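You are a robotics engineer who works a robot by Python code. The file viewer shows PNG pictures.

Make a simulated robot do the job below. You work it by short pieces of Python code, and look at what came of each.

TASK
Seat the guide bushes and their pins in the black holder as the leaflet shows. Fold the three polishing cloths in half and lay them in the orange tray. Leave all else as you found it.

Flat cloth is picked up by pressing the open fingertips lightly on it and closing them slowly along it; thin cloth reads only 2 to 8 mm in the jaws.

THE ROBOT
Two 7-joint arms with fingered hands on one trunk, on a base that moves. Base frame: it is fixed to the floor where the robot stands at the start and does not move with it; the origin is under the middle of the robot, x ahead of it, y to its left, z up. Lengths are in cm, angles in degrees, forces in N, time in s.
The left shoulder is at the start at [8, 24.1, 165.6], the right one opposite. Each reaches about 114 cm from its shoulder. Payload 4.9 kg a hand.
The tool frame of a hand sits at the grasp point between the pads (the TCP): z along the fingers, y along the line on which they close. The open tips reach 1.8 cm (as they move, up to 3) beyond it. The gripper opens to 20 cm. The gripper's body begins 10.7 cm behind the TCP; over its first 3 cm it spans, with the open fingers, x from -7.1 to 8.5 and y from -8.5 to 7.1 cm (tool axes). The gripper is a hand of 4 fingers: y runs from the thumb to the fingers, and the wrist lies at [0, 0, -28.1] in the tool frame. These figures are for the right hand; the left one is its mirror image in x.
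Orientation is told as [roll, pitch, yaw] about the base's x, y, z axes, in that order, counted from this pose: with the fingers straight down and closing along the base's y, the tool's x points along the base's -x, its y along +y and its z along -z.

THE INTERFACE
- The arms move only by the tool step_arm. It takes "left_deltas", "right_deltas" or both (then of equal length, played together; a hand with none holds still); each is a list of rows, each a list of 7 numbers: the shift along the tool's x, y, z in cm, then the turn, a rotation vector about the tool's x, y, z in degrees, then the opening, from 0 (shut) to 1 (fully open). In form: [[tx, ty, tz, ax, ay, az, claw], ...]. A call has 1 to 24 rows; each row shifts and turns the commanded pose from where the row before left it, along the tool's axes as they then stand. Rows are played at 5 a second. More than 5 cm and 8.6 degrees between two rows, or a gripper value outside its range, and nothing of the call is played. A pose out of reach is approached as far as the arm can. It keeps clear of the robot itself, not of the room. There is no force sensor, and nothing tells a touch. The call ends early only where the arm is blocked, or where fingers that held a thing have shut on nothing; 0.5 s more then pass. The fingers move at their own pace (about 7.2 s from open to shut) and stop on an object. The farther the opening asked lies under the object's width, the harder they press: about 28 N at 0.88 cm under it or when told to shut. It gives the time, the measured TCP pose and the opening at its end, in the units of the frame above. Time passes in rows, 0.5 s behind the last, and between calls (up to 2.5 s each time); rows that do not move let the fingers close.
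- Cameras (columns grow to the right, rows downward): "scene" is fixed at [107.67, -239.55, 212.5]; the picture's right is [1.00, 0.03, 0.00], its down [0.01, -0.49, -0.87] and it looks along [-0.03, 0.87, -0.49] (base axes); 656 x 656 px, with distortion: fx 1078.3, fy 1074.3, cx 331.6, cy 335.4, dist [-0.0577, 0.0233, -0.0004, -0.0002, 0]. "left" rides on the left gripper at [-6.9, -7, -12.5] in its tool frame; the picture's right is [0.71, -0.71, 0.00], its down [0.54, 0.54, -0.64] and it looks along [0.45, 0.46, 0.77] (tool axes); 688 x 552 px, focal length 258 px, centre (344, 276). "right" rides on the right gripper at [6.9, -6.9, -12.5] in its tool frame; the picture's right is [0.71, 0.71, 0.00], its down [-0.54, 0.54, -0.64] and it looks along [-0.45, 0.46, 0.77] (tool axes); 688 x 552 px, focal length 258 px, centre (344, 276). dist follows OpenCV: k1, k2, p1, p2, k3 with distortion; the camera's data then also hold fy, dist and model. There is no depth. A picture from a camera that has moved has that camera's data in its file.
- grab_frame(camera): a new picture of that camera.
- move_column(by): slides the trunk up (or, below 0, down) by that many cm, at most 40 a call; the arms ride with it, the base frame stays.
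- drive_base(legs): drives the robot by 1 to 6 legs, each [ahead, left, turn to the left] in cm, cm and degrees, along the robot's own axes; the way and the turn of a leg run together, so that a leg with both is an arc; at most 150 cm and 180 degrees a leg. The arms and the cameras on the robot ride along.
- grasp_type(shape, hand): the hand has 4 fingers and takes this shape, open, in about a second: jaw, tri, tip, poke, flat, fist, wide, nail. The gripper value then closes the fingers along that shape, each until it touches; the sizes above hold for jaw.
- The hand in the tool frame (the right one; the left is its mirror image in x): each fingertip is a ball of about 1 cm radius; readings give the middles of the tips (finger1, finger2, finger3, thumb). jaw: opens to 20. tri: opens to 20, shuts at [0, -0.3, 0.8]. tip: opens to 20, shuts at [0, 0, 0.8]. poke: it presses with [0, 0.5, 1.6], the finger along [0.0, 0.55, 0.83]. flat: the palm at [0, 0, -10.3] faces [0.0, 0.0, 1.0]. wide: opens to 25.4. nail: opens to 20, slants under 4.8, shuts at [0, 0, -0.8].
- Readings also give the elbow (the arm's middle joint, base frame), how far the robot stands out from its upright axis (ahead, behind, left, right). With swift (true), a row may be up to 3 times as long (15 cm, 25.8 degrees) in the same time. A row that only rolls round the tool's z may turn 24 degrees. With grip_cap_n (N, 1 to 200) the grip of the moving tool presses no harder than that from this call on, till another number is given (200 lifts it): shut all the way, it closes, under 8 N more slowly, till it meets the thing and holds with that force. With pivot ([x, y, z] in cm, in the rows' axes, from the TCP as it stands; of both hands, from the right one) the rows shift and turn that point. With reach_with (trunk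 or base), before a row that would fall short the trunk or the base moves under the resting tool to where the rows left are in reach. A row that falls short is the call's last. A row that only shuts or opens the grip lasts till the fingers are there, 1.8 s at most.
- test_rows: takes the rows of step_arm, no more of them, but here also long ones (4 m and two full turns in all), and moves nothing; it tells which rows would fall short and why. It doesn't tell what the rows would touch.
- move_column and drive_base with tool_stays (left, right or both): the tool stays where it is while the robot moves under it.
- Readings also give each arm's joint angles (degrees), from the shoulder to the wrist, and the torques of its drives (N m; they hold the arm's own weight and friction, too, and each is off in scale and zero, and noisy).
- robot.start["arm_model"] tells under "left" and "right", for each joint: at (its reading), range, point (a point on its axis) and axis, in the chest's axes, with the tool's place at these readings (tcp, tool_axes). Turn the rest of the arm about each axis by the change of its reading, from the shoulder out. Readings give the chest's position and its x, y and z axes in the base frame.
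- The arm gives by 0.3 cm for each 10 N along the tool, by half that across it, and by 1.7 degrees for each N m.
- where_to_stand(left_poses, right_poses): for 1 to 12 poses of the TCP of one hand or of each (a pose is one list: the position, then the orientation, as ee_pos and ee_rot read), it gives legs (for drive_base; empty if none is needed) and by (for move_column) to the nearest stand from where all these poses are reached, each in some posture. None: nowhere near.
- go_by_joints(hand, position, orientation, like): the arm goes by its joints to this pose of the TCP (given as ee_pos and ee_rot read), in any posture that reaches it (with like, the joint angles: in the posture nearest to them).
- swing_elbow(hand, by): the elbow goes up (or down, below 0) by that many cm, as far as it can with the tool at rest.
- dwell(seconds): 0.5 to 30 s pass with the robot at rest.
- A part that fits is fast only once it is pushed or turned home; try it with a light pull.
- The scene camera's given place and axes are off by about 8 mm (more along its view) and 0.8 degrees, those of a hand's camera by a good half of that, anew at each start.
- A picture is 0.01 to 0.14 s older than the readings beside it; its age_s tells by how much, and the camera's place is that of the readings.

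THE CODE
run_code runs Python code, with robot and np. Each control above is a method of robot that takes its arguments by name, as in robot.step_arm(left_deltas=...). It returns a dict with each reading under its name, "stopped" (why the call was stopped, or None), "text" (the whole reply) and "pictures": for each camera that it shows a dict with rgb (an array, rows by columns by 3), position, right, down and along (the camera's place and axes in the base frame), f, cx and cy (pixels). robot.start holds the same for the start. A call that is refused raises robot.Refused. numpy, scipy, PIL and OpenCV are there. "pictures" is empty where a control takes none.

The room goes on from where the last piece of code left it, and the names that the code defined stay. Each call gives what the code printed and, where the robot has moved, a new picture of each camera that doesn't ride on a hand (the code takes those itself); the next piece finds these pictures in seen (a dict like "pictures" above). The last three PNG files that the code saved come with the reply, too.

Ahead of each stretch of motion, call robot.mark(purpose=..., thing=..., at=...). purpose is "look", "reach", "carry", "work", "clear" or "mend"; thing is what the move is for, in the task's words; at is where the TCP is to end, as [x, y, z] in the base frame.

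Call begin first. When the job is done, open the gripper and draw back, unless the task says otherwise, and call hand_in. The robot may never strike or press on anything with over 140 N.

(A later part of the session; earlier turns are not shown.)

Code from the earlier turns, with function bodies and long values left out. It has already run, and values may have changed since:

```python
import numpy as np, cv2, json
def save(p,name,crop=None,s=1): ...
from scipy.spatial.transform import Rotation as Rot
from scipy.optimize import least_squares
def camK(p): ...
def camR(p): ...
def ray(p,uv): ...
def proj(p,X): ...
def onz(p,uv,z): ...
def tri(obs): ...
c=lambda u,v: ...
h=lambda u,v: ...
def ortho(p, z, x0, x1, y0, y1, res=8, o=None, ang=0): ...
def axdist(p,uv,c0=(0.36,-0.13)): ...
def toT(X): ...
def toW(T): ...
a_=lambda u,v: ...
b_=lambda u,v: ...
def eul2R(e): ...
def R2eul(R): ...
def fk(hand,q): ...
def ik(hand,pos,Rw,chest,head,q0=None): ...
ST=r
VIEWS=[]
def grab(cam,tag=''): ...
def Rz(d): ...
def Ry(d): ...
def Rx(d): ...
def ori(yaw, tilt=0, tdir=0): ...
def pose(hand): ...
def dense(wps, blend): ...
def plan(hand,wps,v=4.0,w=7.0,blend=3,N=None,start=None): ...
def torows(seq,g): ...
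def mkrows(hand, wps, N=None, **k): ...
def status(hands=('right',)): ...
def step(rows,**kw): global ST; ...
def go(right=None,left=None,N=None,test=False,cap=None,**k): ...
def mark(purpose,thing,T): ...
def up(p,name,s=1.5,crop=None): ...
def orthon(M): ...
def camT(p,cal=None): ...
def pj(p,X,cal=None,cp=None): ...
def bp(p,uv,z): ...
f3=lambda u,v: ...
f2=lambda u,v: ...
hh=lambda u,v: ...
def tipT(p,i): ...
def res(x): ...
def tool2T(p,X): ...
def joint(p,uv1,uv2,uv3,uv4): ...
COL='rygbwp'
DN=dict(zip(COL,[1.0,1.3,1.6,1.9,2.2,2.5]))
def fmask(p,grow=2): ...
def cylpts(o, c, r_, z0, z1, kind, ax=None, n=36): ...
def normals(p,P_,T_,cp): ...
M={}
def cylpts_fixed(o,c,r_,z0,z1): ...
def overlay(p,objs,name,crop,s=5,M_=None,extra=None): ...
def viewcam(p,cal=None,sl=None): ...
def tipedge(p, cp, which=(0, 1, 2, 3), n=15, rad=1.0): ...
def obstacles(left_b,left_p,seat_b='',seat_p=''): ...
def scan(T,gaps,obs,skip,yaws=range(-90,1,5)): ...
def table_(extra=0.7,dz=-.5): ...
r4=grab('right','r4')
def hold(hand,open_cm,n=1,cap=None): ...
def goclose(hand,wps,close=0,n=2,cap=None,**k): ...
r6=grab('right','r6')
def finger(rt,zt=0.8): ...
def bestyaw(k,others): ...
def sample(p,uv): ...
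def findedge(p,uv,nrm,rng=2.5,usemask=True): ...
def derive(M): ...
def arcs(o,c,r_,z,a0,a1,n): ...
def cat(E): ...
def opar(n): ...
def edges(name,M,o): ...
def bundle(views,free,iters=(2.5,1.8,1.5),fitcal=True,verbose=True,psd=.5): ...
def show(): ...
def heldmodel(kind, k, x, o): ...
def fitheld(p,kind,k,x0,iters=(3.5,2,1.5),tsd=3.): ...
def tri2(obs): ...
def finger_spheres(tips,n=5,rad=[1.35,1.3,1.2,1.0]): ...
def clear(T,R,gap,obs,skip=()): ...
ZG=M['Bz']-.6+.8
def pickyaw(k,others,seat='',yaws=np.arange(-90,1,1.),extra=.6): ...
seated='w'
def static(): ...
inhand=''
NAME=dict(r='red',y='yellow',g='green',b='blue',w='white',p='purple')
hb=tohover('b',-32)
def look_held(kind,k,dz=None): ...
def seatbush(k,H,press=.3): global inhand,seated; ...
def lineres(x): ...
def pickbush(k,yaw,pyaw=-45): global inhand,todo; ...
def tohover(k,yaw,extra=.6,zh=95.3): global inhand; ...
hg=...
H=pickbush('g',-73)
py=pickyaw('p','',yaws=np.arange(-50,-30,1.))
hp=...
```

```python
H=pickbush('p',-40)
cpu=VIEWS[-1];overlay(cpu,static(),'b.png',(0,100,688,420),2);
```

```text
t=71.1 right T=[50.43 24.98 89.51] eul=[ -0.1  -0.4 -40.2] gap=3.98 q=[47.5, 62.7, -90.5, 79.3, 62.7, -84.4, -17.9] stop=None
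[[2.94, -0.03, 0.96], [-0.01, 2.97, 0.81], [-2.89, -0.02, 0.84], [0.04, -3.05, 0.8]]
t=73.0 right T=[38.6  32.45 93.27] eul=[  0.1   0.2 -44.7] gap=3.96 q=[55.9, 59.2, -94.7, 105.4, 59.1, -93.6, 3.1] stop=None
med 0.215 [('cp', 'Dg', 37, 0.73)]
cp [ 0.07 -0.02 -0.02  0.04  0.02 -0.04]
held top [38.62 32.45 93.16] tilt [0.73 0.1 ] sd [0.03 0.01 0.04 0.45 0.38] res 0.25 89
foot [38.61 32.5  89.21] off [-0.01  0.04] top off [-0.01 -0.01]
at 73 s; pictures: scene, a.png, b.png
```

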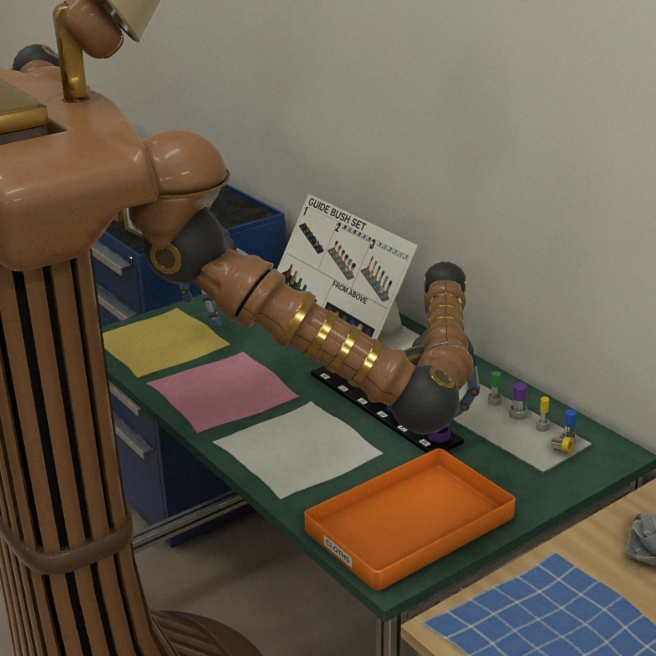

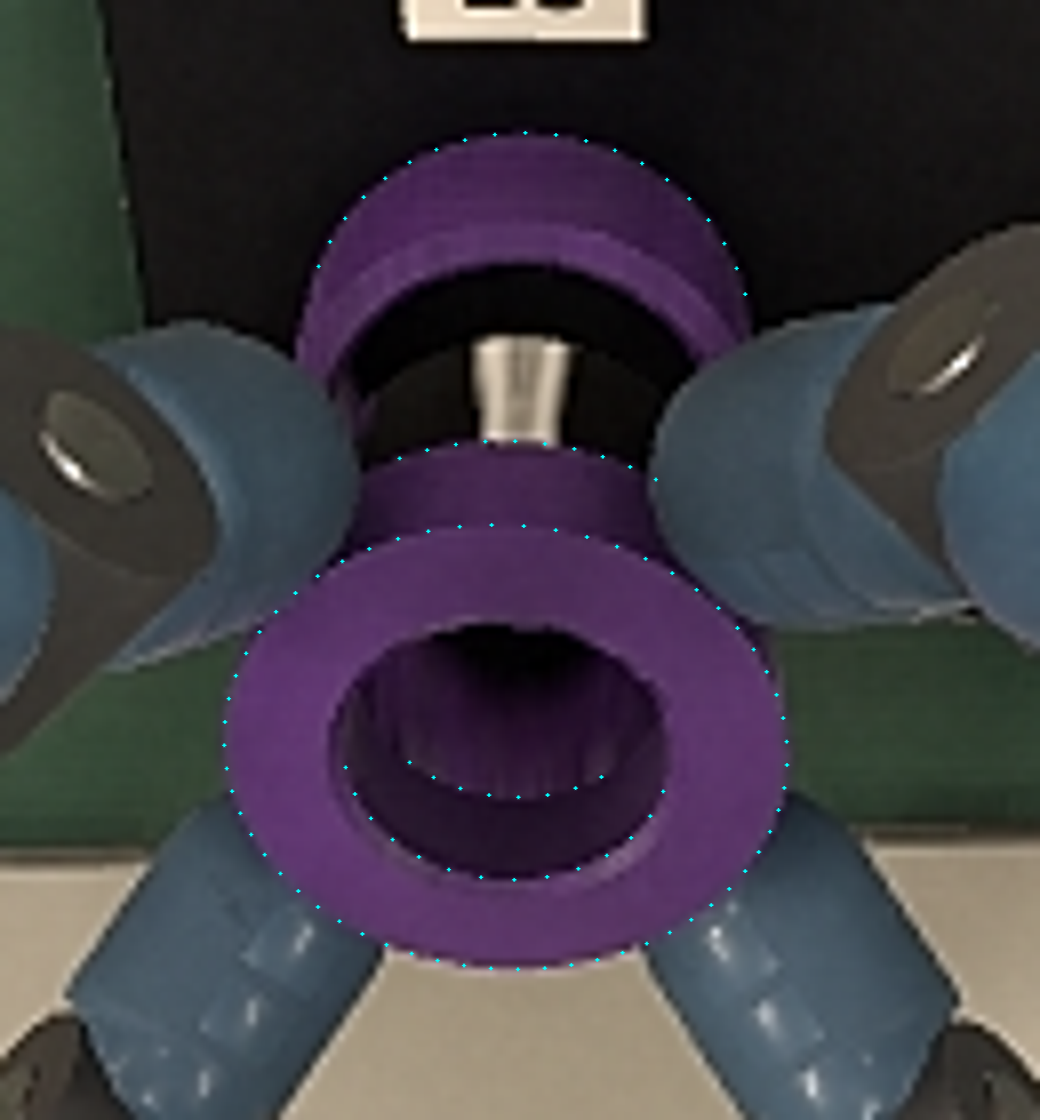

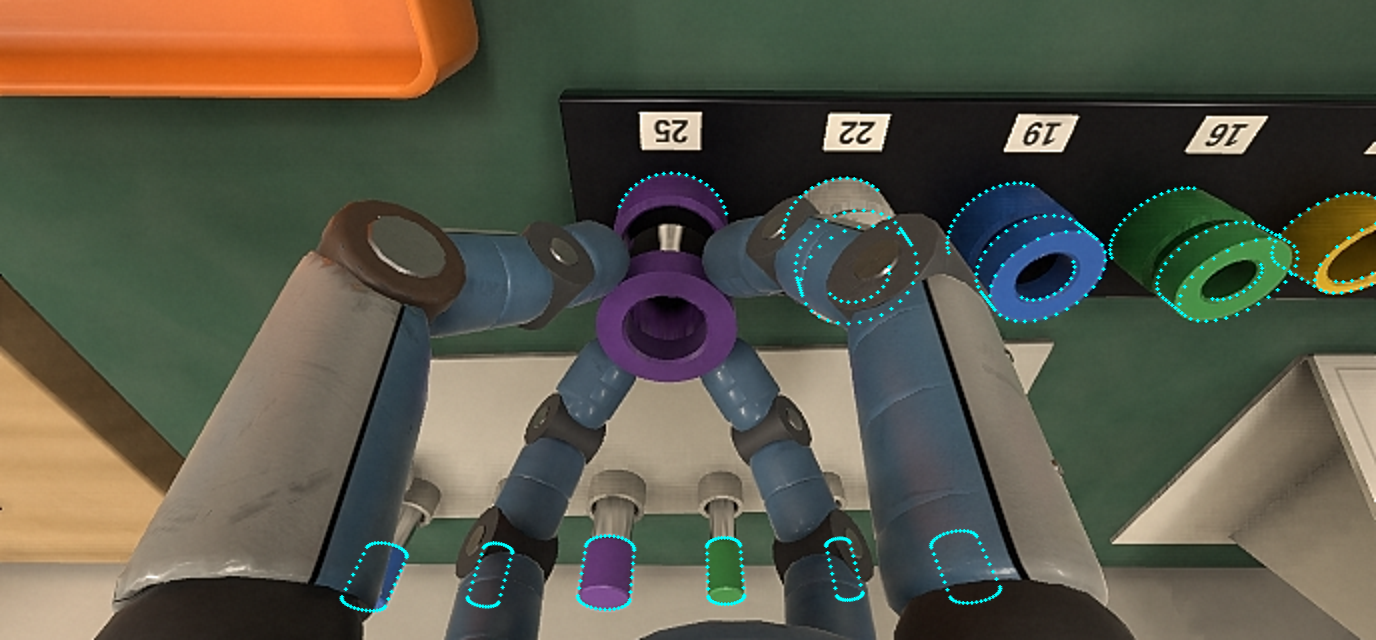

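```python
M['Dzg']=M['Dzr']=89.98
print(seatbush('p',H));M['Dzp']=89.98
def lyingmodel(x,o,L_=3.85,rb=1.2):
    # x: centre of the collar's top face (3), heading of the axis toward the foot, dip
    hd,dp=np.radians(x[3]),np.radians(x[4]);u=np.array([np.cos(hd)*np.cos(dp),np.sin(hd)*np.cos(dp),-np.sin(dp)])
    z=-u;e1=np.cross([0,0,1],z);e1/=np.linalg.norm(e1);Rl=np.stack([e1,np.cross(z,e1),z],1);ol=(o-x[:3])@Rl;c=np.zeros(2)
    if ol[2]>0: E=[cylpts_fixed(ol,c,1.6,-1.2,0)]
    else:
        P_,T_=cylpts_fixed(ol*[1,1,-1],c,1.6,0,1.2);E=[(P_*[1,1,-1],T_*[1,1,-1])]
    E+=[arcs(ol,c,rb,-L_,0,350,24),arcs(ol,c,.68,-L_,0,340,14)]
    P_,T_=cat(E);return P_@Rl.T+x[:3],T_@Rl.T
xl=np.array([55.3,11.6,86.95,112,8.])
for p in (hb,hg,r6):
    print(bp(p,{id(hb):hh(180,371),id(hg):hh(452,570),id(r6):hh(600,570)}[id(p)],86.55))
print(tri2([(hb,hh(180,371)),(hg,hh(452,570))]))
print(tri2([(hb,hh(85,381)),(r6,hh(527,592))]))
ims=[overlay(p,[],'a.png',cr,8,extra=lyingmodel(xl,viewcam(p)[0])[0]) for p,cr in [(hb,(10,150,130,250)),(r6,(220,250,340,350))]]
save(np.hstack(ims),'a.png')
```

```text
t=74.3 right T=[38.66 32.46 90.05] eul=[  0.1   0.2 -44.8] gap=3.98 q=[55.9, 57.8, -97.0, 102.7, 57.2, -90.7, 1.9] stop=None
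med 0.18 []
cp [ 0.08  0.06  0.01  0.    0.02 -0.07]
held top [38.68 32.45 90.  ] tilt [0.19 0.07] sd [0.03 0.01 0.04 0.44 0.36] res 0.25 90
foot [38.67 32.46 86.05] off [0.05 0.01] top off [ 0.05 -0.01]
t=75.5 right T=[38.59 32.52 89.89] eul=[  0.1   0.2 -44.7] gap=4.91 q=[56.0, 57.7, -97.1, 102.7, 57.0, -90.6, 1.9] stop=None
True
[54.82 15.51 86.55]
[54.87 15.39 86.55]
[55.18 15.23 86.55]
(array([54.98, 15.27, 86.3 ]), [np.float64(0.1), np.float64(0.1)])
(array([55.56, 12.43, 87.52]), [np.float64(0.2), np.float64(0.2)])
at 76 s; pictures: scene, a.png
```

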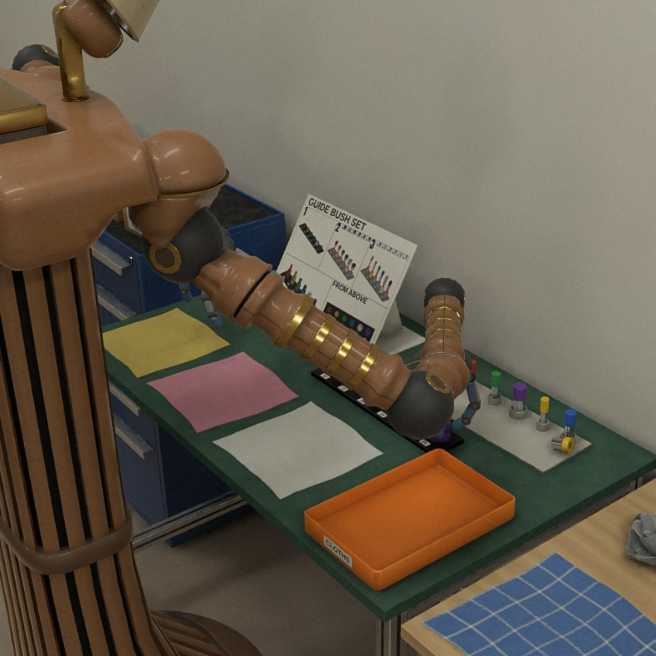

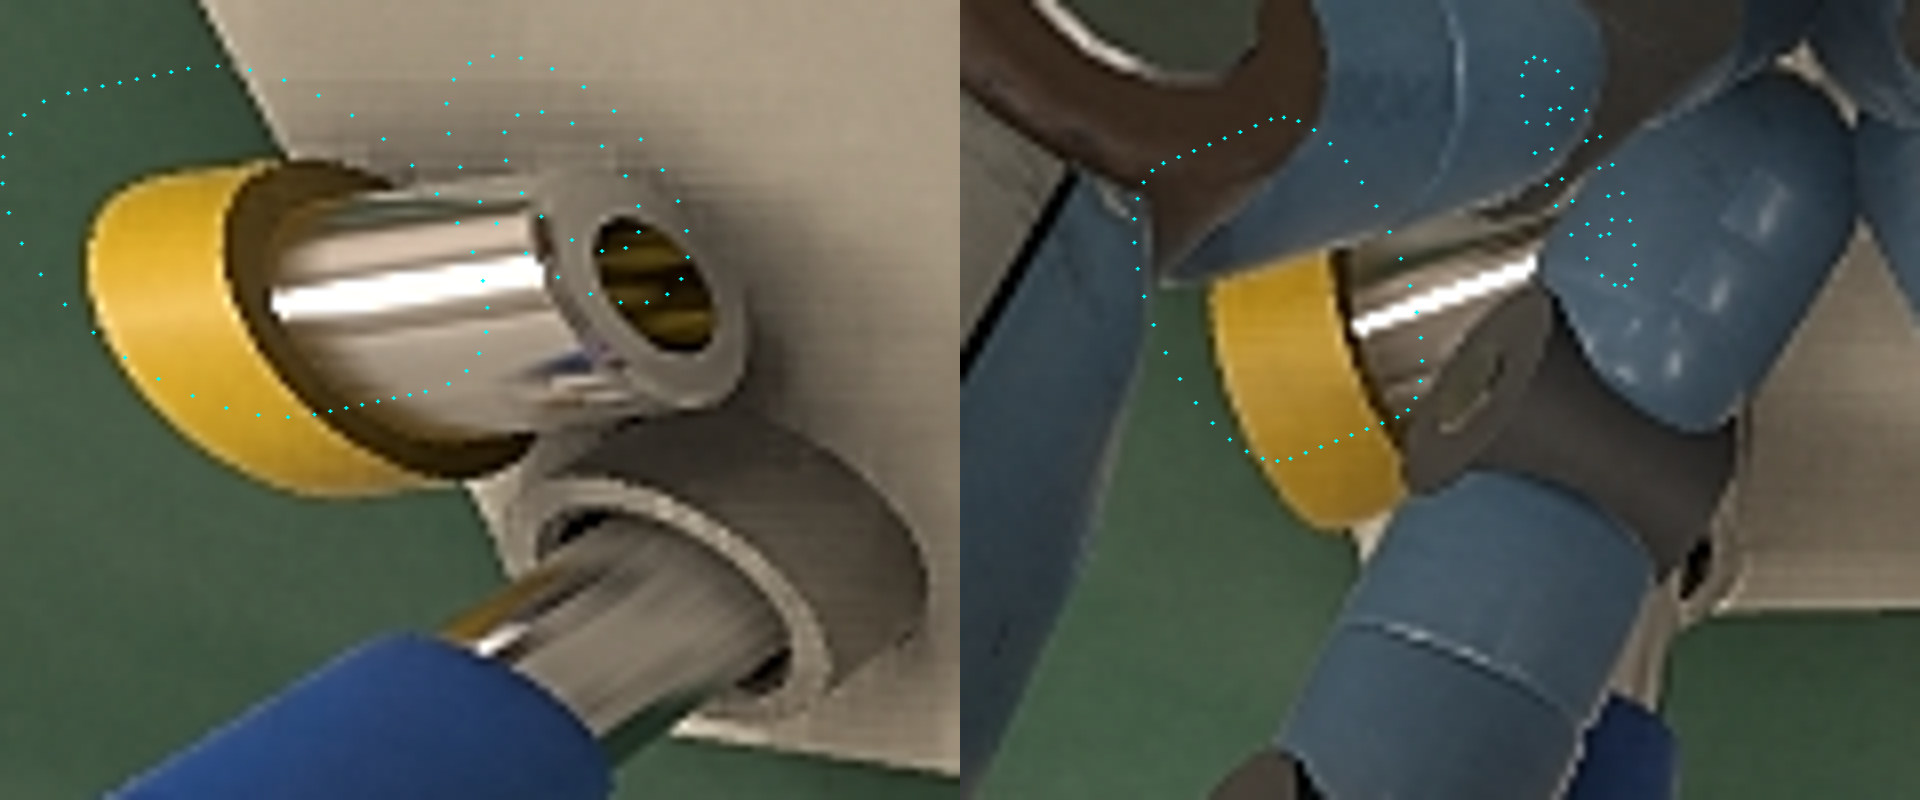

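```python
def lyingmodel(x,o,L_=3.85,rb=1.2):
    hd,dp=np.radians(x[3]),np.radians(x[4]);u=np.array([np.cos(hd)*np.cos(dp),np.sin(hd)*np.cos(dp),-np.sin(dp)])
    e1=np.cross([0,0,1],u);e1/=np.linalg.norm(e1);Rl=np.stack([e1,np.cross(u,e1),u],1);ol=(o-x[:3])@Rl;c=np.zeros(2)  # local z toward the foot
    E=[arcs(ol,c,1.6,0,-75,75,16),arcs(ol,c,1.6,1.2,-75,75,16)]
    if ol[2]>L_+3: E+=[arcs(ol,c,.68,L_,0,340,18)]
    elif ol[2]<-3: E+=[arcs(ol,c,1.6,0,100,260,14)]
    E+=[cylpts(ol,c,1.6,0,1.2,'side')]
    P_,T_=cat(E);return P_@Rl.T+x[:3],T_@Rl.T
def fitlying(views,x0,iters=(5,3,2,1.5),mask=True):
    x=np.array(x0,float)
    for rng in iters:
        ob=[]
        for p in views:
            cp=viewcam(p);P_,T_=lyingmodel(x,cp[0],x[5]);uv,nr=normals(p,P_,T_,cp);ob.append((p,cp,nr)+findedge(p,uv,nr,rng,mask))
        def f(x):
            d=np.concatenate([((pj(p,lyingmodel(x,cp[0],x[5])[0],cp=cp)-e)*nr).sum(1)[ok] for p,cp,nr,e,ok in ob])/.3
            return np.r_[.6*np.sign(d)*np.sqrt(2*np.log1p(d*d/2)),(x-x0)/[1,1,.15,20,5,.2]]
        s=least_squares(f,x);x=s.x
    print(x,np.sqrt(np.diag(np.linalg.inv(s.jac.T@s.jac))),np.median(np.abs(s.fun)));return x
xl=fitlying([hb,hg],[56.1,11.7,87.0,108,8.,3.9])
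ims=[overlay(p,[],'a.png',cr,5,extra=lyingmodel(xl,viewcam(p)[0],xl[5])[0]) for p,cr in [(hb,(10,150,130,250)),(r6,(220,250,340,350)),(hg,(170,250,290,350))]]
save(np.hstack(ims),'a.png')
print('cup',tri2([(hb,hh(187,446)),(hg,hh(487,615))]))
print('table edges',[bp(r4,hh(*uv),85.15) for uv in [(60,0),(290,420),(425,645)]],[bp(hp,hh(*uv),85.15) for uv in [(30,150),(228,520)]])
print('wood edge',[bp(r4,hh(*uv),85.15) for uv in [(0,20),(260,440)]], 'wall',[bp(r4,hh(*uv),85.15) for uv in [(430,647),(1200,665)]])
```

```text
[ 55.99  12.07  87.17 108.25   9.35   3.83] [0.07 0.12 0.1  0.34 0.75 0.03] 0.26223995320619936
cup (array([59.06, 14.  , 85.99]), [np.float64(1.1), np.float64(0.8)])
table edges [array([38.78, -0.91, 85.15]), array([52.57, -0.5 , 85.15]), array([69.24,  0.82, 85.15])] [array([43.7 ,  1.81, 85.15]), array([59.98,  1.02, 85.15])]
wood edge [array([39.25, -3.11, 85.15]), array([53.69, -2.49, 85.15])] wall [array([69.45,  1.1 , 85.15]), array([69.5 , 54.69, 85.15])]
at 76 s; pictures: a.png
```

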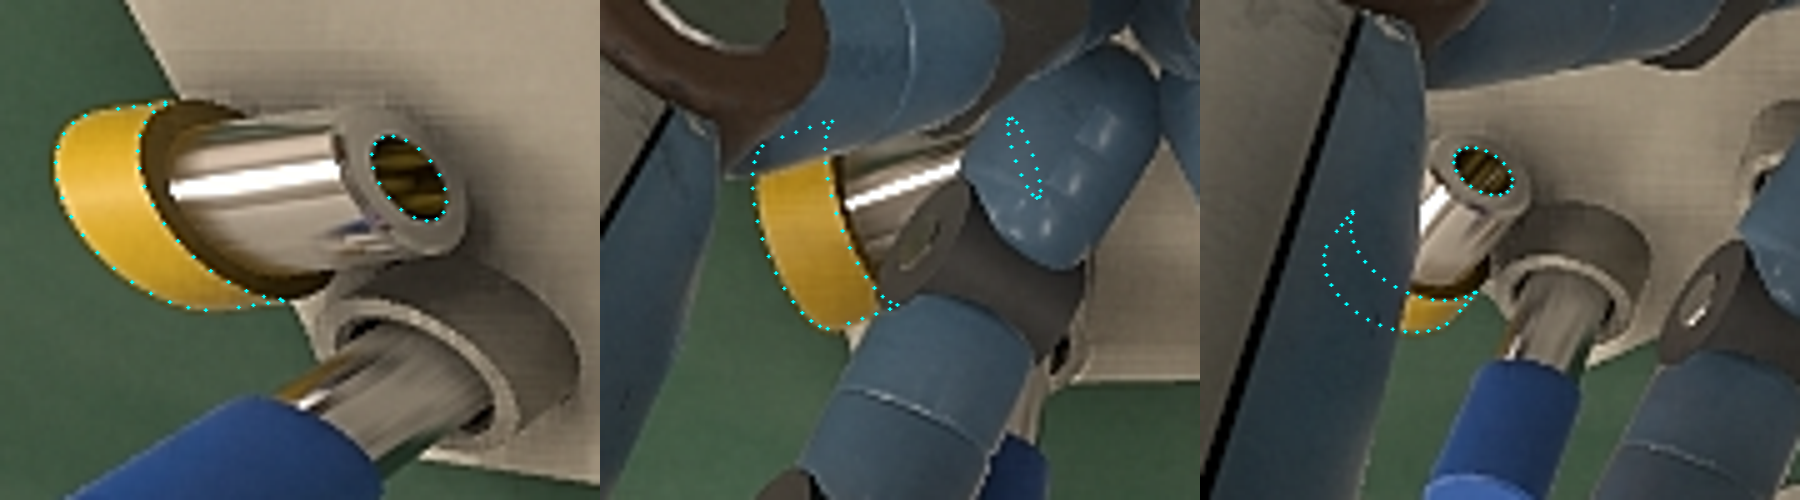

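```python
def laxis(x):
    hd,dp=np.radians(x[3]),np.radians(x[4]);return np.array([np.cos(hd)*np.cos(dp),np.sin(hd)*np.cos(dp),-np.sin(dp)]),np.array([np.sin(hd),-np.cos(hd),0])
u,nl=laxis(xl);Cc=xl[:3]+2.0*u-.15*nl;yawL=xl[3]-90-45
print(Cc,yawL,clear((Cc[0],Cc[1],87.7),ori(yawL),5.6,obstacles('',COL)))
p0,Ra=pose('right')
mark('mend','yellow guide bush',(Cc[0],Cc[1],87.7))
go(right=[((p0[0],p0[1],94),Ra),((Cc[0]-4,Cc[1]+4,96),ori(yawL),5.6),((Cc[0],Cc[1],95.3),ori(yawL),5.6)],v=4,blend=[2,3])
hy=grab('right','hy');bundle([(hy,static(),None)],[],fitcal=False)
xl=fitlying([hy,hb,hg],xl,iters=(2.5,1.5))
cp=viewcam(hy)
ex=np.r_[lyingmodel(xl,cp[0],xl[5])[0],arcs(cp[0],(M['Pba'],M['Pbb']),1.55,86.95,0,350,36)[0],arcs(cp[0],(M['Pba'],M['Pbb']),1.55,85.35,-90,90,18)[0]]
overlay(hy,['Pb'],'a.png',(260,160,430,330),7,extra=ex);save(hy,'r.png',s=2)
```

```text
[55.23 13.9  86.84] -26.746324329712778 (-0.58, 'Py')
t=77.8 right T=[55.12 13.73 95.35] eul=[ -0.2   0.3 -27.1] gap=5.66 q=[47.6, 69.6, -86.6, 66.6, 69.9, -85.1, -45.0] stop=None
med 0.19 []
hy [ 0.03 -0.01 -0.01 -0.01 -0.   -0.03]
[ 55.92  12.18  87.26 108.21   9.12   3.81] [0.01 0.01 0.02 0.29 0.61 0.02] 0.27566885030031485
at 78 s; pictures: scene, a.png, r.png
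```

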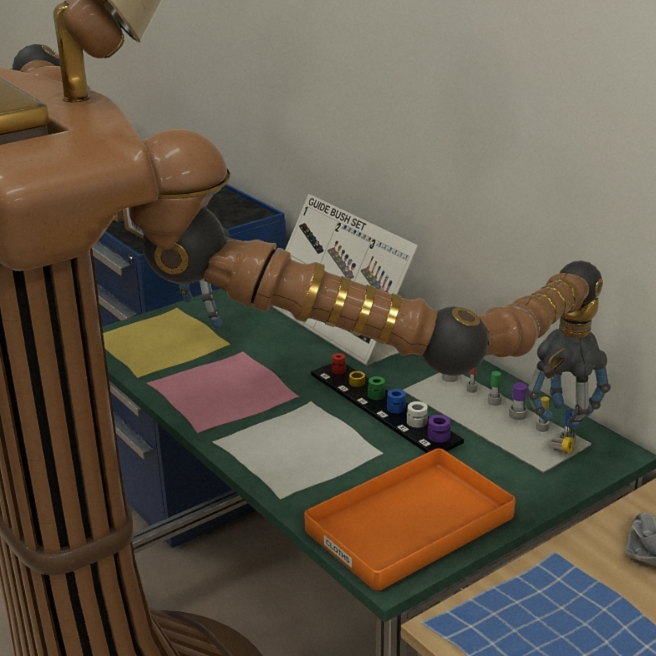

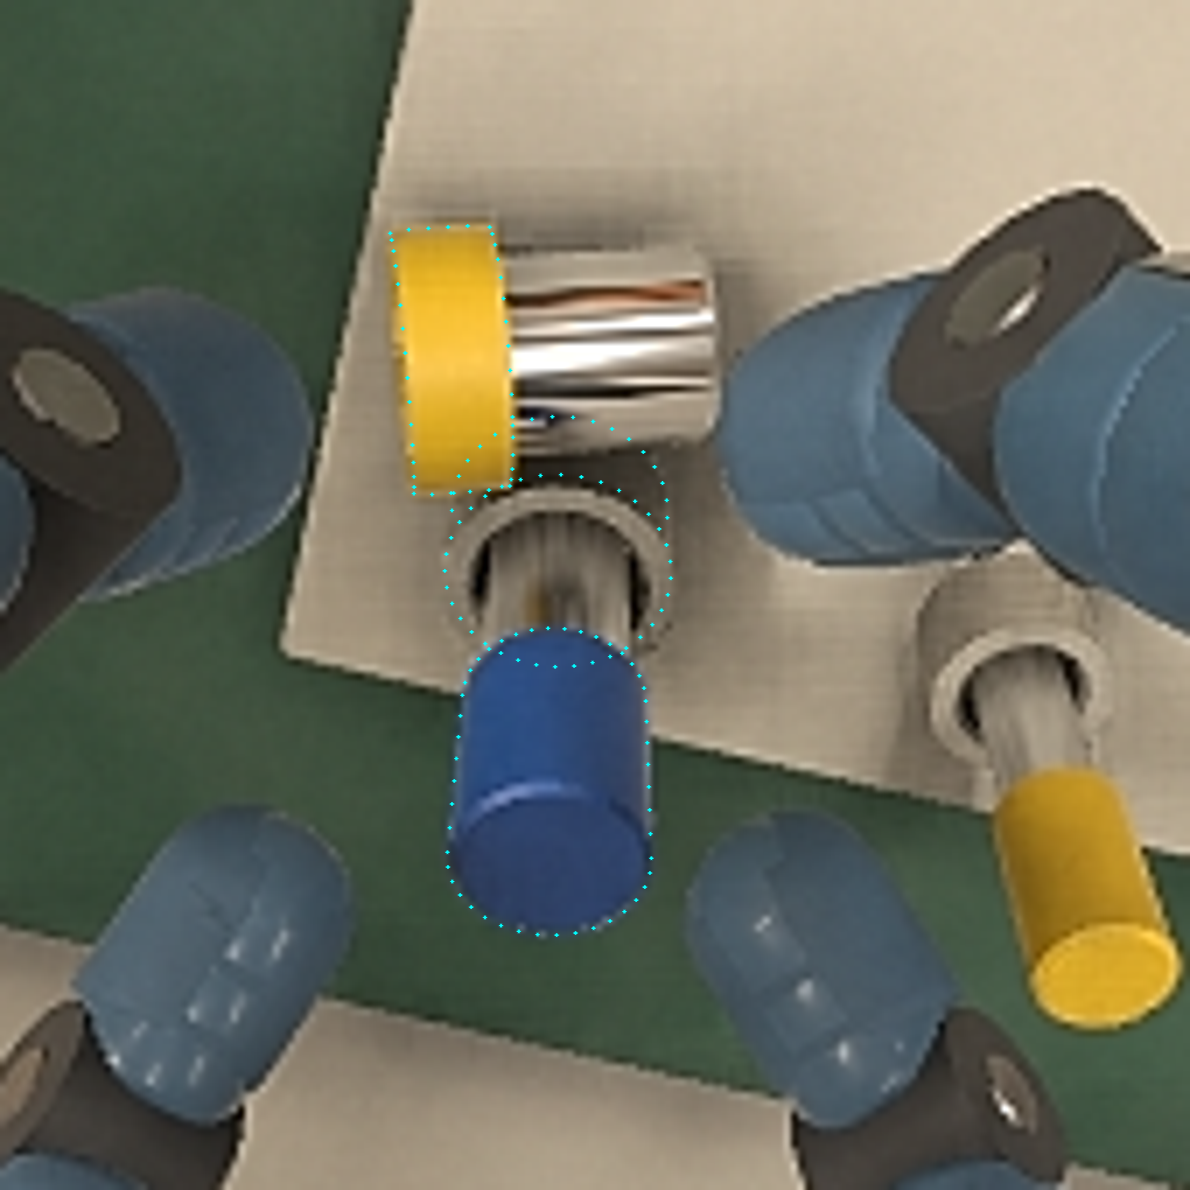

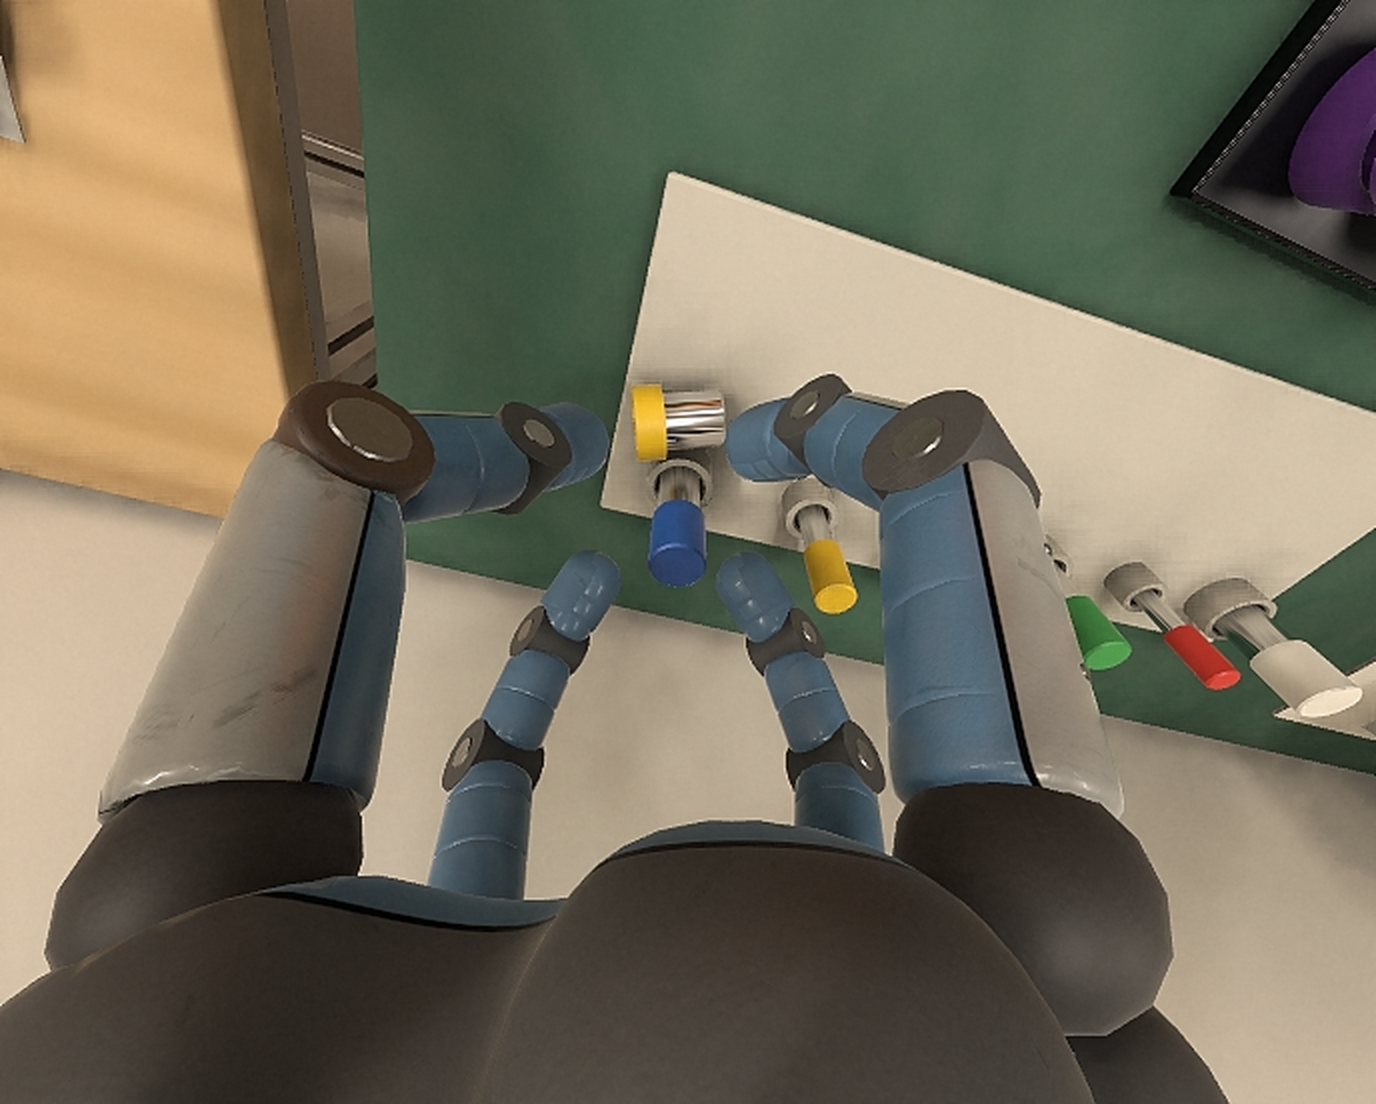

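```python
def lying_dist(C,x):
    u,_=laxis(x);d=C-x[:3];s=d@u;rr=np.linalg.norm(d-s[:,None]*u,axis=1)
    def box(r0,s0,s1):
        dr=rr-r0;ds=np.maximum(s0-s,s-s1);return np.where((dr>0)&(ds>0),np.hypot(dr,ds),np.maximum(dr,ds))
    return np.minimum(box(1.6,0,1.2),box(1.2,0,3.82))
def obstacles(left_b,left_p,seat_b='',seat_p=''):
    o=[]
    for k in left_b: o.append((M['B'+k+'a'],M['B'+k+'b'],M['BR'+k],M['Bz'],'B'+k))
    for k in left_p: o.append((M['P'+k+'a'],M['P'+k+'b'],M['PR'+k],M['Pz'],'P'+k))
    for k in COL:
        o.append((M['P'+k+'a'],M['P'+k+'b'],DN[k]/2+.6,87.15,'cup'+k));o.append((M['S'+k+'a'],M['S'+k+'b'],M['SR'+k],M['Sz'],'S'+k))
    for k in seat_b: o.append((M['S'+k+'a'],M['S'+k+'b'],M['BR'+k],90.0,'D'+k))
    for k in seat_p: o.append((M['S'+k+'a'],M['S'+k+'b'],M['PR'+k],93.8,'Q'+k))
    return o
def handS(T,R,gap):
    rt=gap/2+1;S=finger_spheres([[rt,0,.8],[0,rt,.8],[-rt,0,.8],[0,-rt,.8]],6,[1.25,1.2,1.1,1.0]);return np.array(T)+S[:,:3]@R.T,S[:,3]
u,nl=laxis(xl);OBS=obstacles('',COL);out=[]
for dy in range(-14,3,2):
  for g in (5.2,5.7,6.2):
    for s in np.arange(1.0,2.6,.2):
      for l in np.arange(-.6,.5,.2):
        T=xl[:3]+s*u+l*nl;T[2]=87.75;R=ori(yawL+dy)
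        C,rad=handS(T,R,g);cb=(lying_dist(C,xl)-rad).min()
        if cb<.08: continue
        co=clear(T,R,g,OBS);out.append((min(co[0],cb+.2),co,round(cb,2),dy,g,round(s,1),round(l,1)))
out.sort(key=lambda x:-x[0])
for x in out[:14]: print(x)
```

```text
(0.29, (0.29, 'Py'), np.float64(0.37), -10, 6.2, np.float64(2.4), np.float64(0.4))
(0.21, (0.21, 'cupb'), np.float64(0.45), -12, 6.2, np.float64(2.4), np.float64(0.4))
(0.19, (0.19, 'Py'), np.float64(0.32), -8, 6.2, np.float64(2.2), np.float64(0.4))
(0.17, (0.17, 'cupb'), np.float64(0.34), -12, 6.2, np.float64(2.4), np.float64(0.2))
(0.17, (0.17, 'Py'), np.float64(0.36), -10, 6.2, np.float64(2.4), np.float64(0.2))
(0.15, (0.15, 'cupb'), np.float64(0.22), -12, 6.2, np.float64(2.4), np.float64(0.0))
(0.14, (0.14, 'cupb'), np.float64(0.12), -12, 6.2, np.float64(2.4), np.float64(-0.2))
(0.13, (0.13, 'cupb'), np.float64(0.17), -10, 5.7, np.float64(2.4), np.float64(0.4))
(0.12, (0.12, 'cupb'), np.float64(0.12), -10, 5.7, np.float64(2.4), np.float64(0.2))
(0.11, (0.11, 'cupb'), np.float64(0.45), -14, 6.2, np.float64(2.4), np.float64(0.4))
(0.11, (0.11, 'cupb'), np.float64(0.38), -10, 6.2, np.float64(2.2), np.float64(0.4))
(0.09, (0.09, 'Py'), np.float64(0.33), -6, 6.2, np.float64(2.0), np.float64(0.4))
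(0.08, (0.08, 'cupb'), np.float64(0.5), -10, 6.2, np.float64(2.2), np.float64(0.2))
(0.08, (0.08, 'Py'), np.float64(0.51), -8, 6.2, np.float64(2.2), np.float64(0.2))
at 78 s; pictures: none, as the robot has not moved
```

```python
from scipy.optimize import minimize
def hv(d): return np.array([np.cos(np.radians(d)),np.sin(np.radians(d)),0])
def cand(v):
    s,l,z,dy,t1,t2,g=v;T=xl[:3]+s*u+l*nl;T[2]=z
    R=Rot.from_rotvec(np.radians(t1)*np.cross([0,0,-1],nl)+np.radians(t2)*np.cross([0,0,-1],hv(xl[3]))).as_matrix()@ori(yawL+dy);return T,R,g
def clr(C,rad,obs):
    best=9
    for a,b,r_,z,n in obs:
        dr=np.hypot(C[:,0]-a,C[:,1]-b)-r_;dz=C[:,2]-z
        best=min(best,(np.where((dr>0)&(dz>0),np.hypot(dr,dz),np.maximum(dr,dz))-rad).min())
    return best
OB2=[o for o in OBS if o[4] in('Pb','Py','cupb','cupy','Pp')]
def score(v,show=False):
    T,R,g=cand(v);C,rad=handS(T,R,g);tips=C[20::21]
    cb=min((lying_dist(C+[0,0,dz],xl)-rad).min() for dz in(0,.5,1))
    co=min(clr(C+d,rad,OB2) for d in [np.array([0,0,2.]),np.array([0,0,4.]),np.zeros(3),-.8*nl,-1.6*nl,-1.6*nl+1.5*hv(172),-1.6*nl+3*hv(172)])
    fl=(C[:,2]-rad).min()-85.36
    hook=tips[2];hs=(hook-xl[:3])@u
    if show: print('bush',cb,'pins',co,'floor',fl,'hook axial',hs,'tips',tips,[( (t-xl[:3])@u,(t-xl[:3])@nl) for t in tips])
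    return -min(cb+.15,co,fl+.2,1.0+hs*1.0+.2,87.9-hook[2])+.002*(abs(v[4])+abs(v[5]))
best=None
for st in [[2.4,.4,87.75,-10,0,0,6.2],[2.4,.4,87.9,-10,8,0,6.2],[2.2,.2,87.9,-4,5,8,6.0],[2.6,.2,87.9,-4,5,10,6.6]]:
    s=minimize(score,st,method='Nelder-Mead',options=dict(maxfev=900,initial_simplex=np.array([st]+[np.array(st)+np.eye(7)[i]*[.3,.3,.2,4,4,4,.4][i] for i in range(7)])))
    print(s.x,-s.fun)
    if best is None or s.fun<best.fun: best=s
score(best.x,True)
```

```text
[  2.46   0.11  87.68 -11.03   1.2    6.41   6.35] 0.3770755375930947
[  2.58   0.31  88.33 -13.52   4.31   2.24   5.95] 0.3338847547697331
[ 2.25 -0.01 88.04 -9.67  3.85 11.91  6.23] 0.35360050055373926
[  2.6    0.36  88.26 -16.46   0.89  14.69   6.69] 0.3637375679007414
bush 0.2558441194999588 pins 0.3923025814660501 floor 0.1923024607015833 hook axial -0.8043860955157048 tips [[51.96 17.15 87.23]
 [57.82 17.89 87.22]
 [58.56 12.07 86.55]
 [52.7  11.32 86.56]] [(np.float64(5.888362576013961), np.float64(-2.2131609073632945)), (np.float64(4.778265917929059), np.float64(3.5861684453504585)), (np.float64(-0.8043860955157048), np.float64(2.468059991786743)), (np.float64(0.30571056256919593), np.float64(-3.331269360927009))]
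at 78 s; pictures: none, as the robot has not moved
```

```python
T,R,g=cand(best.x);T=T+[0,0,.15]
W1=T+1.6*hv(186);W2=W1+5*hv(168)
for t in np.linspace(0,1,6): print(round(clr(*handS(T+(W1-T)*t,R,g),OB2),2),round(clr(*handS(W1+(W2-W1)*t,R,g),OB2),2),end=' | ')
mark('mend','yellow guide bush',W2)
go(right=[((T[0],T[1],94.3),R,g),(T,R,g)],v=1.8,w=5,blend=.3)
y1=grab('right','y1');bundle([(y1,static(),None)],[],fitcal=False)
overlay(y1,['Pb','Py'],'a.png',(230,170,460,400),5,extra=lyingmodel(xl,viewcam(y1)[0],xl[5])[0]);print(ST['right_fingertips'])
```

```text
0.4 0.08 | 0.43 -0.03 | 0.32 0.32 | 0.2 0.98 | 0.12 1.78 | 0.08 2.67 | t=79.9 right T=[55.33 14.47 87.8 ] eul=[  4.6   4.4 -37.3] gap=6.44 q=[44.7, 63.9, -84.1, 55.8, 71.5, -79.5, -43.1] stop=None
med 0.26 []
y1 [ 0.01 -0.01 -0.05 -0.03 -0.01 -0.04]
[[4.15, -0.06, 0.74], [-0.03, 4.24, 0.8], [-4.13, 0.02, 0.85], [-0.02, -4.09, 0.75]]
at 80 s; pictures: scene, a.png
```

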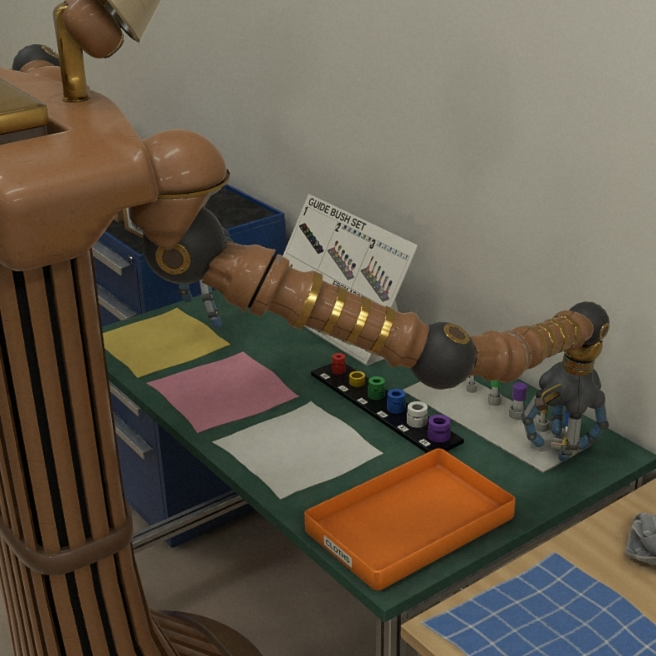

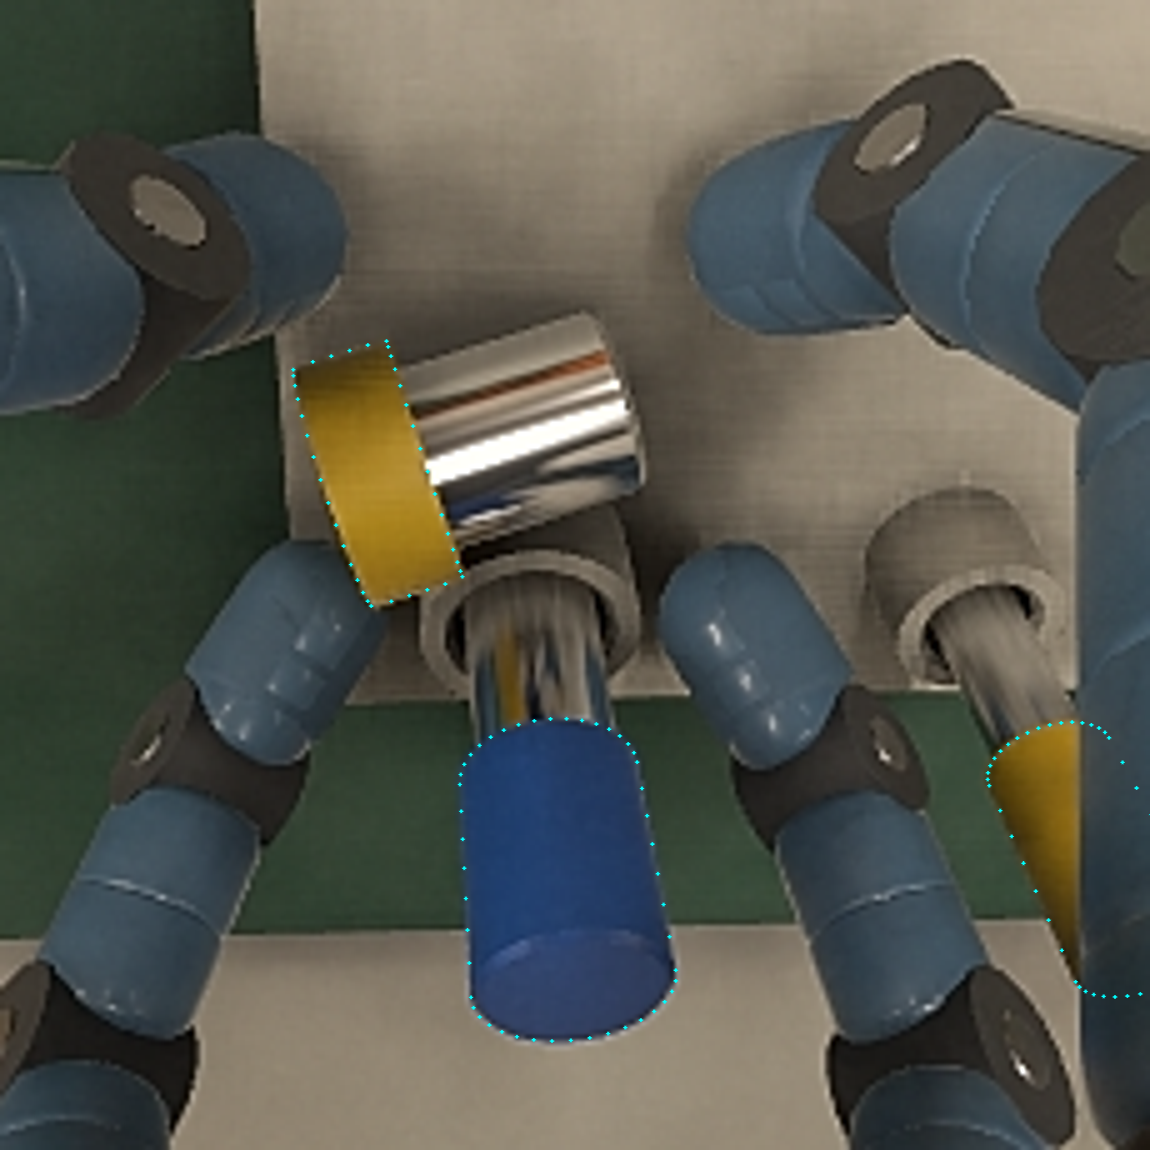

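```python
p0,Ra=pose('right');W1=p0+3.0*hv(188);W2=W1+3.8*hv(163)
print([round(clr(*handS(p0+(W1-p0)*t,Ra,6.3),OB2),2) for t in np.linspace(0,1,7)])
go(right=[(W1,Ra),(W2,Ra)],v=.7,blend=1)
y2=grab('right','y2');bundle([(y2,static(),None)],[],fitcal=False)
overlay(y2,['Pb','Py'],'a.png',(230,170,460,400),5);print(ST['right_fingertips'])
```

```text
[np.float64(0.35), np.float64(0.41), np.float64(0.23), np.float64(0.15), np.float64(0.18), np.float64(0.32), np.float64(0.55)]
t=82.6 right T=[48.7  15.22 87.82] eul=[  4.6   4.2 -37.3] gap=6.27 q=[55.8, 61.8, -89.5, 73.8, 68.7, -81.3, -35.1] stop=None
med 0.14 []
y2 [ 0.06  0.   -0.02 -0.01 -0.02 -0.02]
[[4.15, -0.06, 0.74], [-0.03, 4.24, 0.8], [-4.04, 0.03, 0.8], [0.02, -4.1, 0.95]]
at 83 s; pictures: scene, a.png
```

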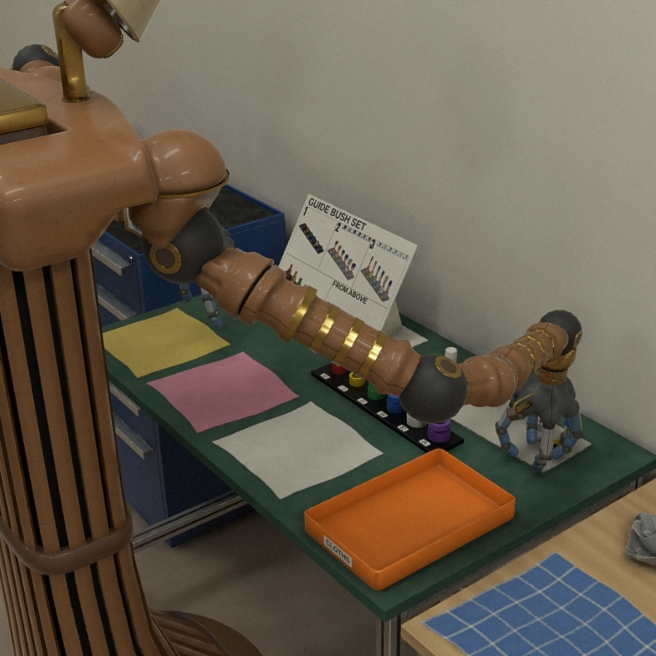

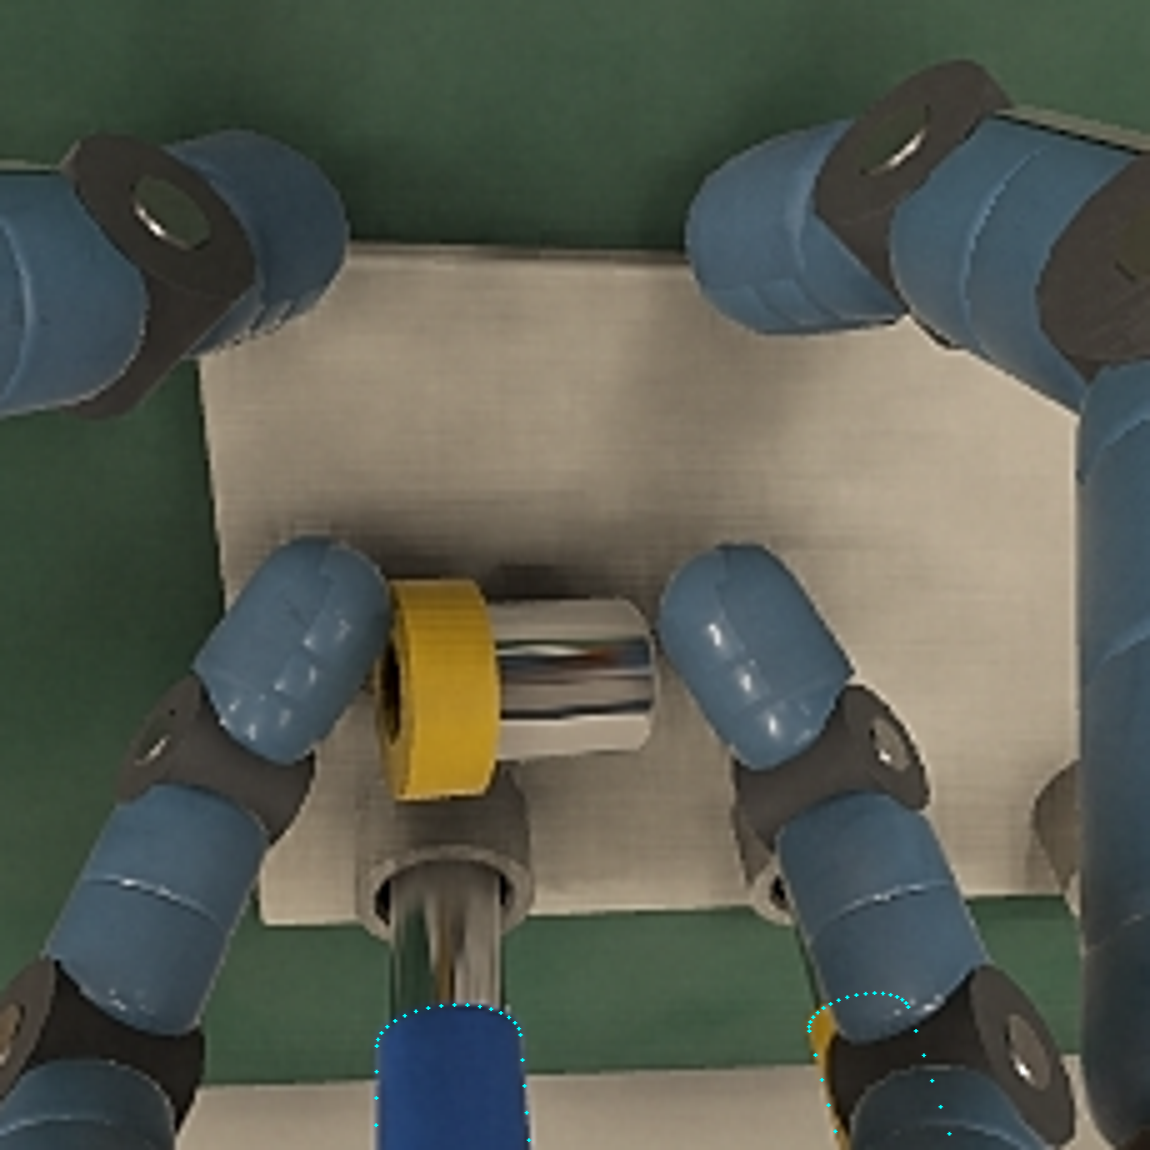

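```python
f5=lambda u_,v_:(230+u_/5,170+v_/5)
a1=bp(y2,f5(392,688),87.2);a2=bp(y2,f5(640,675),86.6);print(a1,a2)
def lyingmodel(x,o,L_=3.82,rb=1.2):
    u,_=laxis(x)
    e1=np.cross([0,0,1],u);e1/=np.linalg.norm(e1);Rl=np.stack([e1,np.cross(u,e1),u],1);ol=(o-x[:3])@Rl;c=np.zeros(2)
    E=[arcs(ol,c,1.6,0,-75,75,16),arcs(ol,c,1.6,1.2,-75,75,16),cylpts(ol,c,1.6,0,1.2,'side'),cylpts(ol,c,rb,1.4,3.6,'side'),arcs(ol,c,rb-.03,L_-.06,-50,50,8)]
    P_,T_=cat(E);return P_@Rl.T+x[:3],T_@Rl.T
x2=fitlying([y2],[a1[0],a1[1],87.22,np.degrees(np.arctan2(*(a2-a1)[1::-1])),9.1,3.82],iters=(4,2.5,1.5),mask=False)
overlay(y2,[],'a.png',(280,260,400,350),10,extra=lyingmodel(x2,viewcam(y2)[0])[0])
u,nl=laxis(x2);yawX=x2[3]-135
for s in (0,.3,.6):
  for l in (0,-.3):
    T=x2[:3]+s*u+l*nl;T[2]=87.6
    print(s,l,[(clear(T,ori(yawX),g,OBS),round((lying_dist(handS(T,ori(yawX),g)[0],x2)-handS(T,ori(yawX),g)[1]).min(),2)) for g in (3.6,5.0,5.6)])
```

```text
[53.14 13.87 87.2 ] [53.41 17.77 86.6 ]
[53.12 13.85 87.2  87.26  9.28  3.8 ] [0.09 0.03 0.08 0.97 0.86 0.04] 0.40712706428124146
0 0 [((0.32, 'cupb'), np.float64(-0.22)), ((0.18, 'cupb'), np.float64(0.27)), ((0.14, 'cupb'), np.float64(0.49))]
0 -0.3 [((0.56, 'cupb'), np.float64(-0.52)), ((0.42, 'cupb'), np.float64(-0.03)), ((0.38, 'cupb'), np.float64(0.19))]
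0.3 0 [((0.46, 'cupb'), np.float64(-0.22)), ((0.36, 'cupb'), np.float64(0.27)), ((0.34, 'cupb'), np.float64(0.49))]
0.3 -0.3 [((0.71, 'cupb'), np.float64(-0.52)), ((0.59, 'cupb'), np.float64(-0.03)), ((0.56, 'cupb'), np.float64(0.19))]
0.6 0 [((0.62, 'cupb'), np.float64(-0.22)), ((0.55, 'cupb'), np.float64(0.27)), ((0.47, 'Py'), np.float64(0.49))]
0.6 -0.3 [((0.86, 'cupb'), np.float64(-0.52)), ((0.55, 'Py'), np.float64(-0.02)), ((0.41, 'Py'), np.float64(0.19))]
at 83 s; pictures: a.png
```

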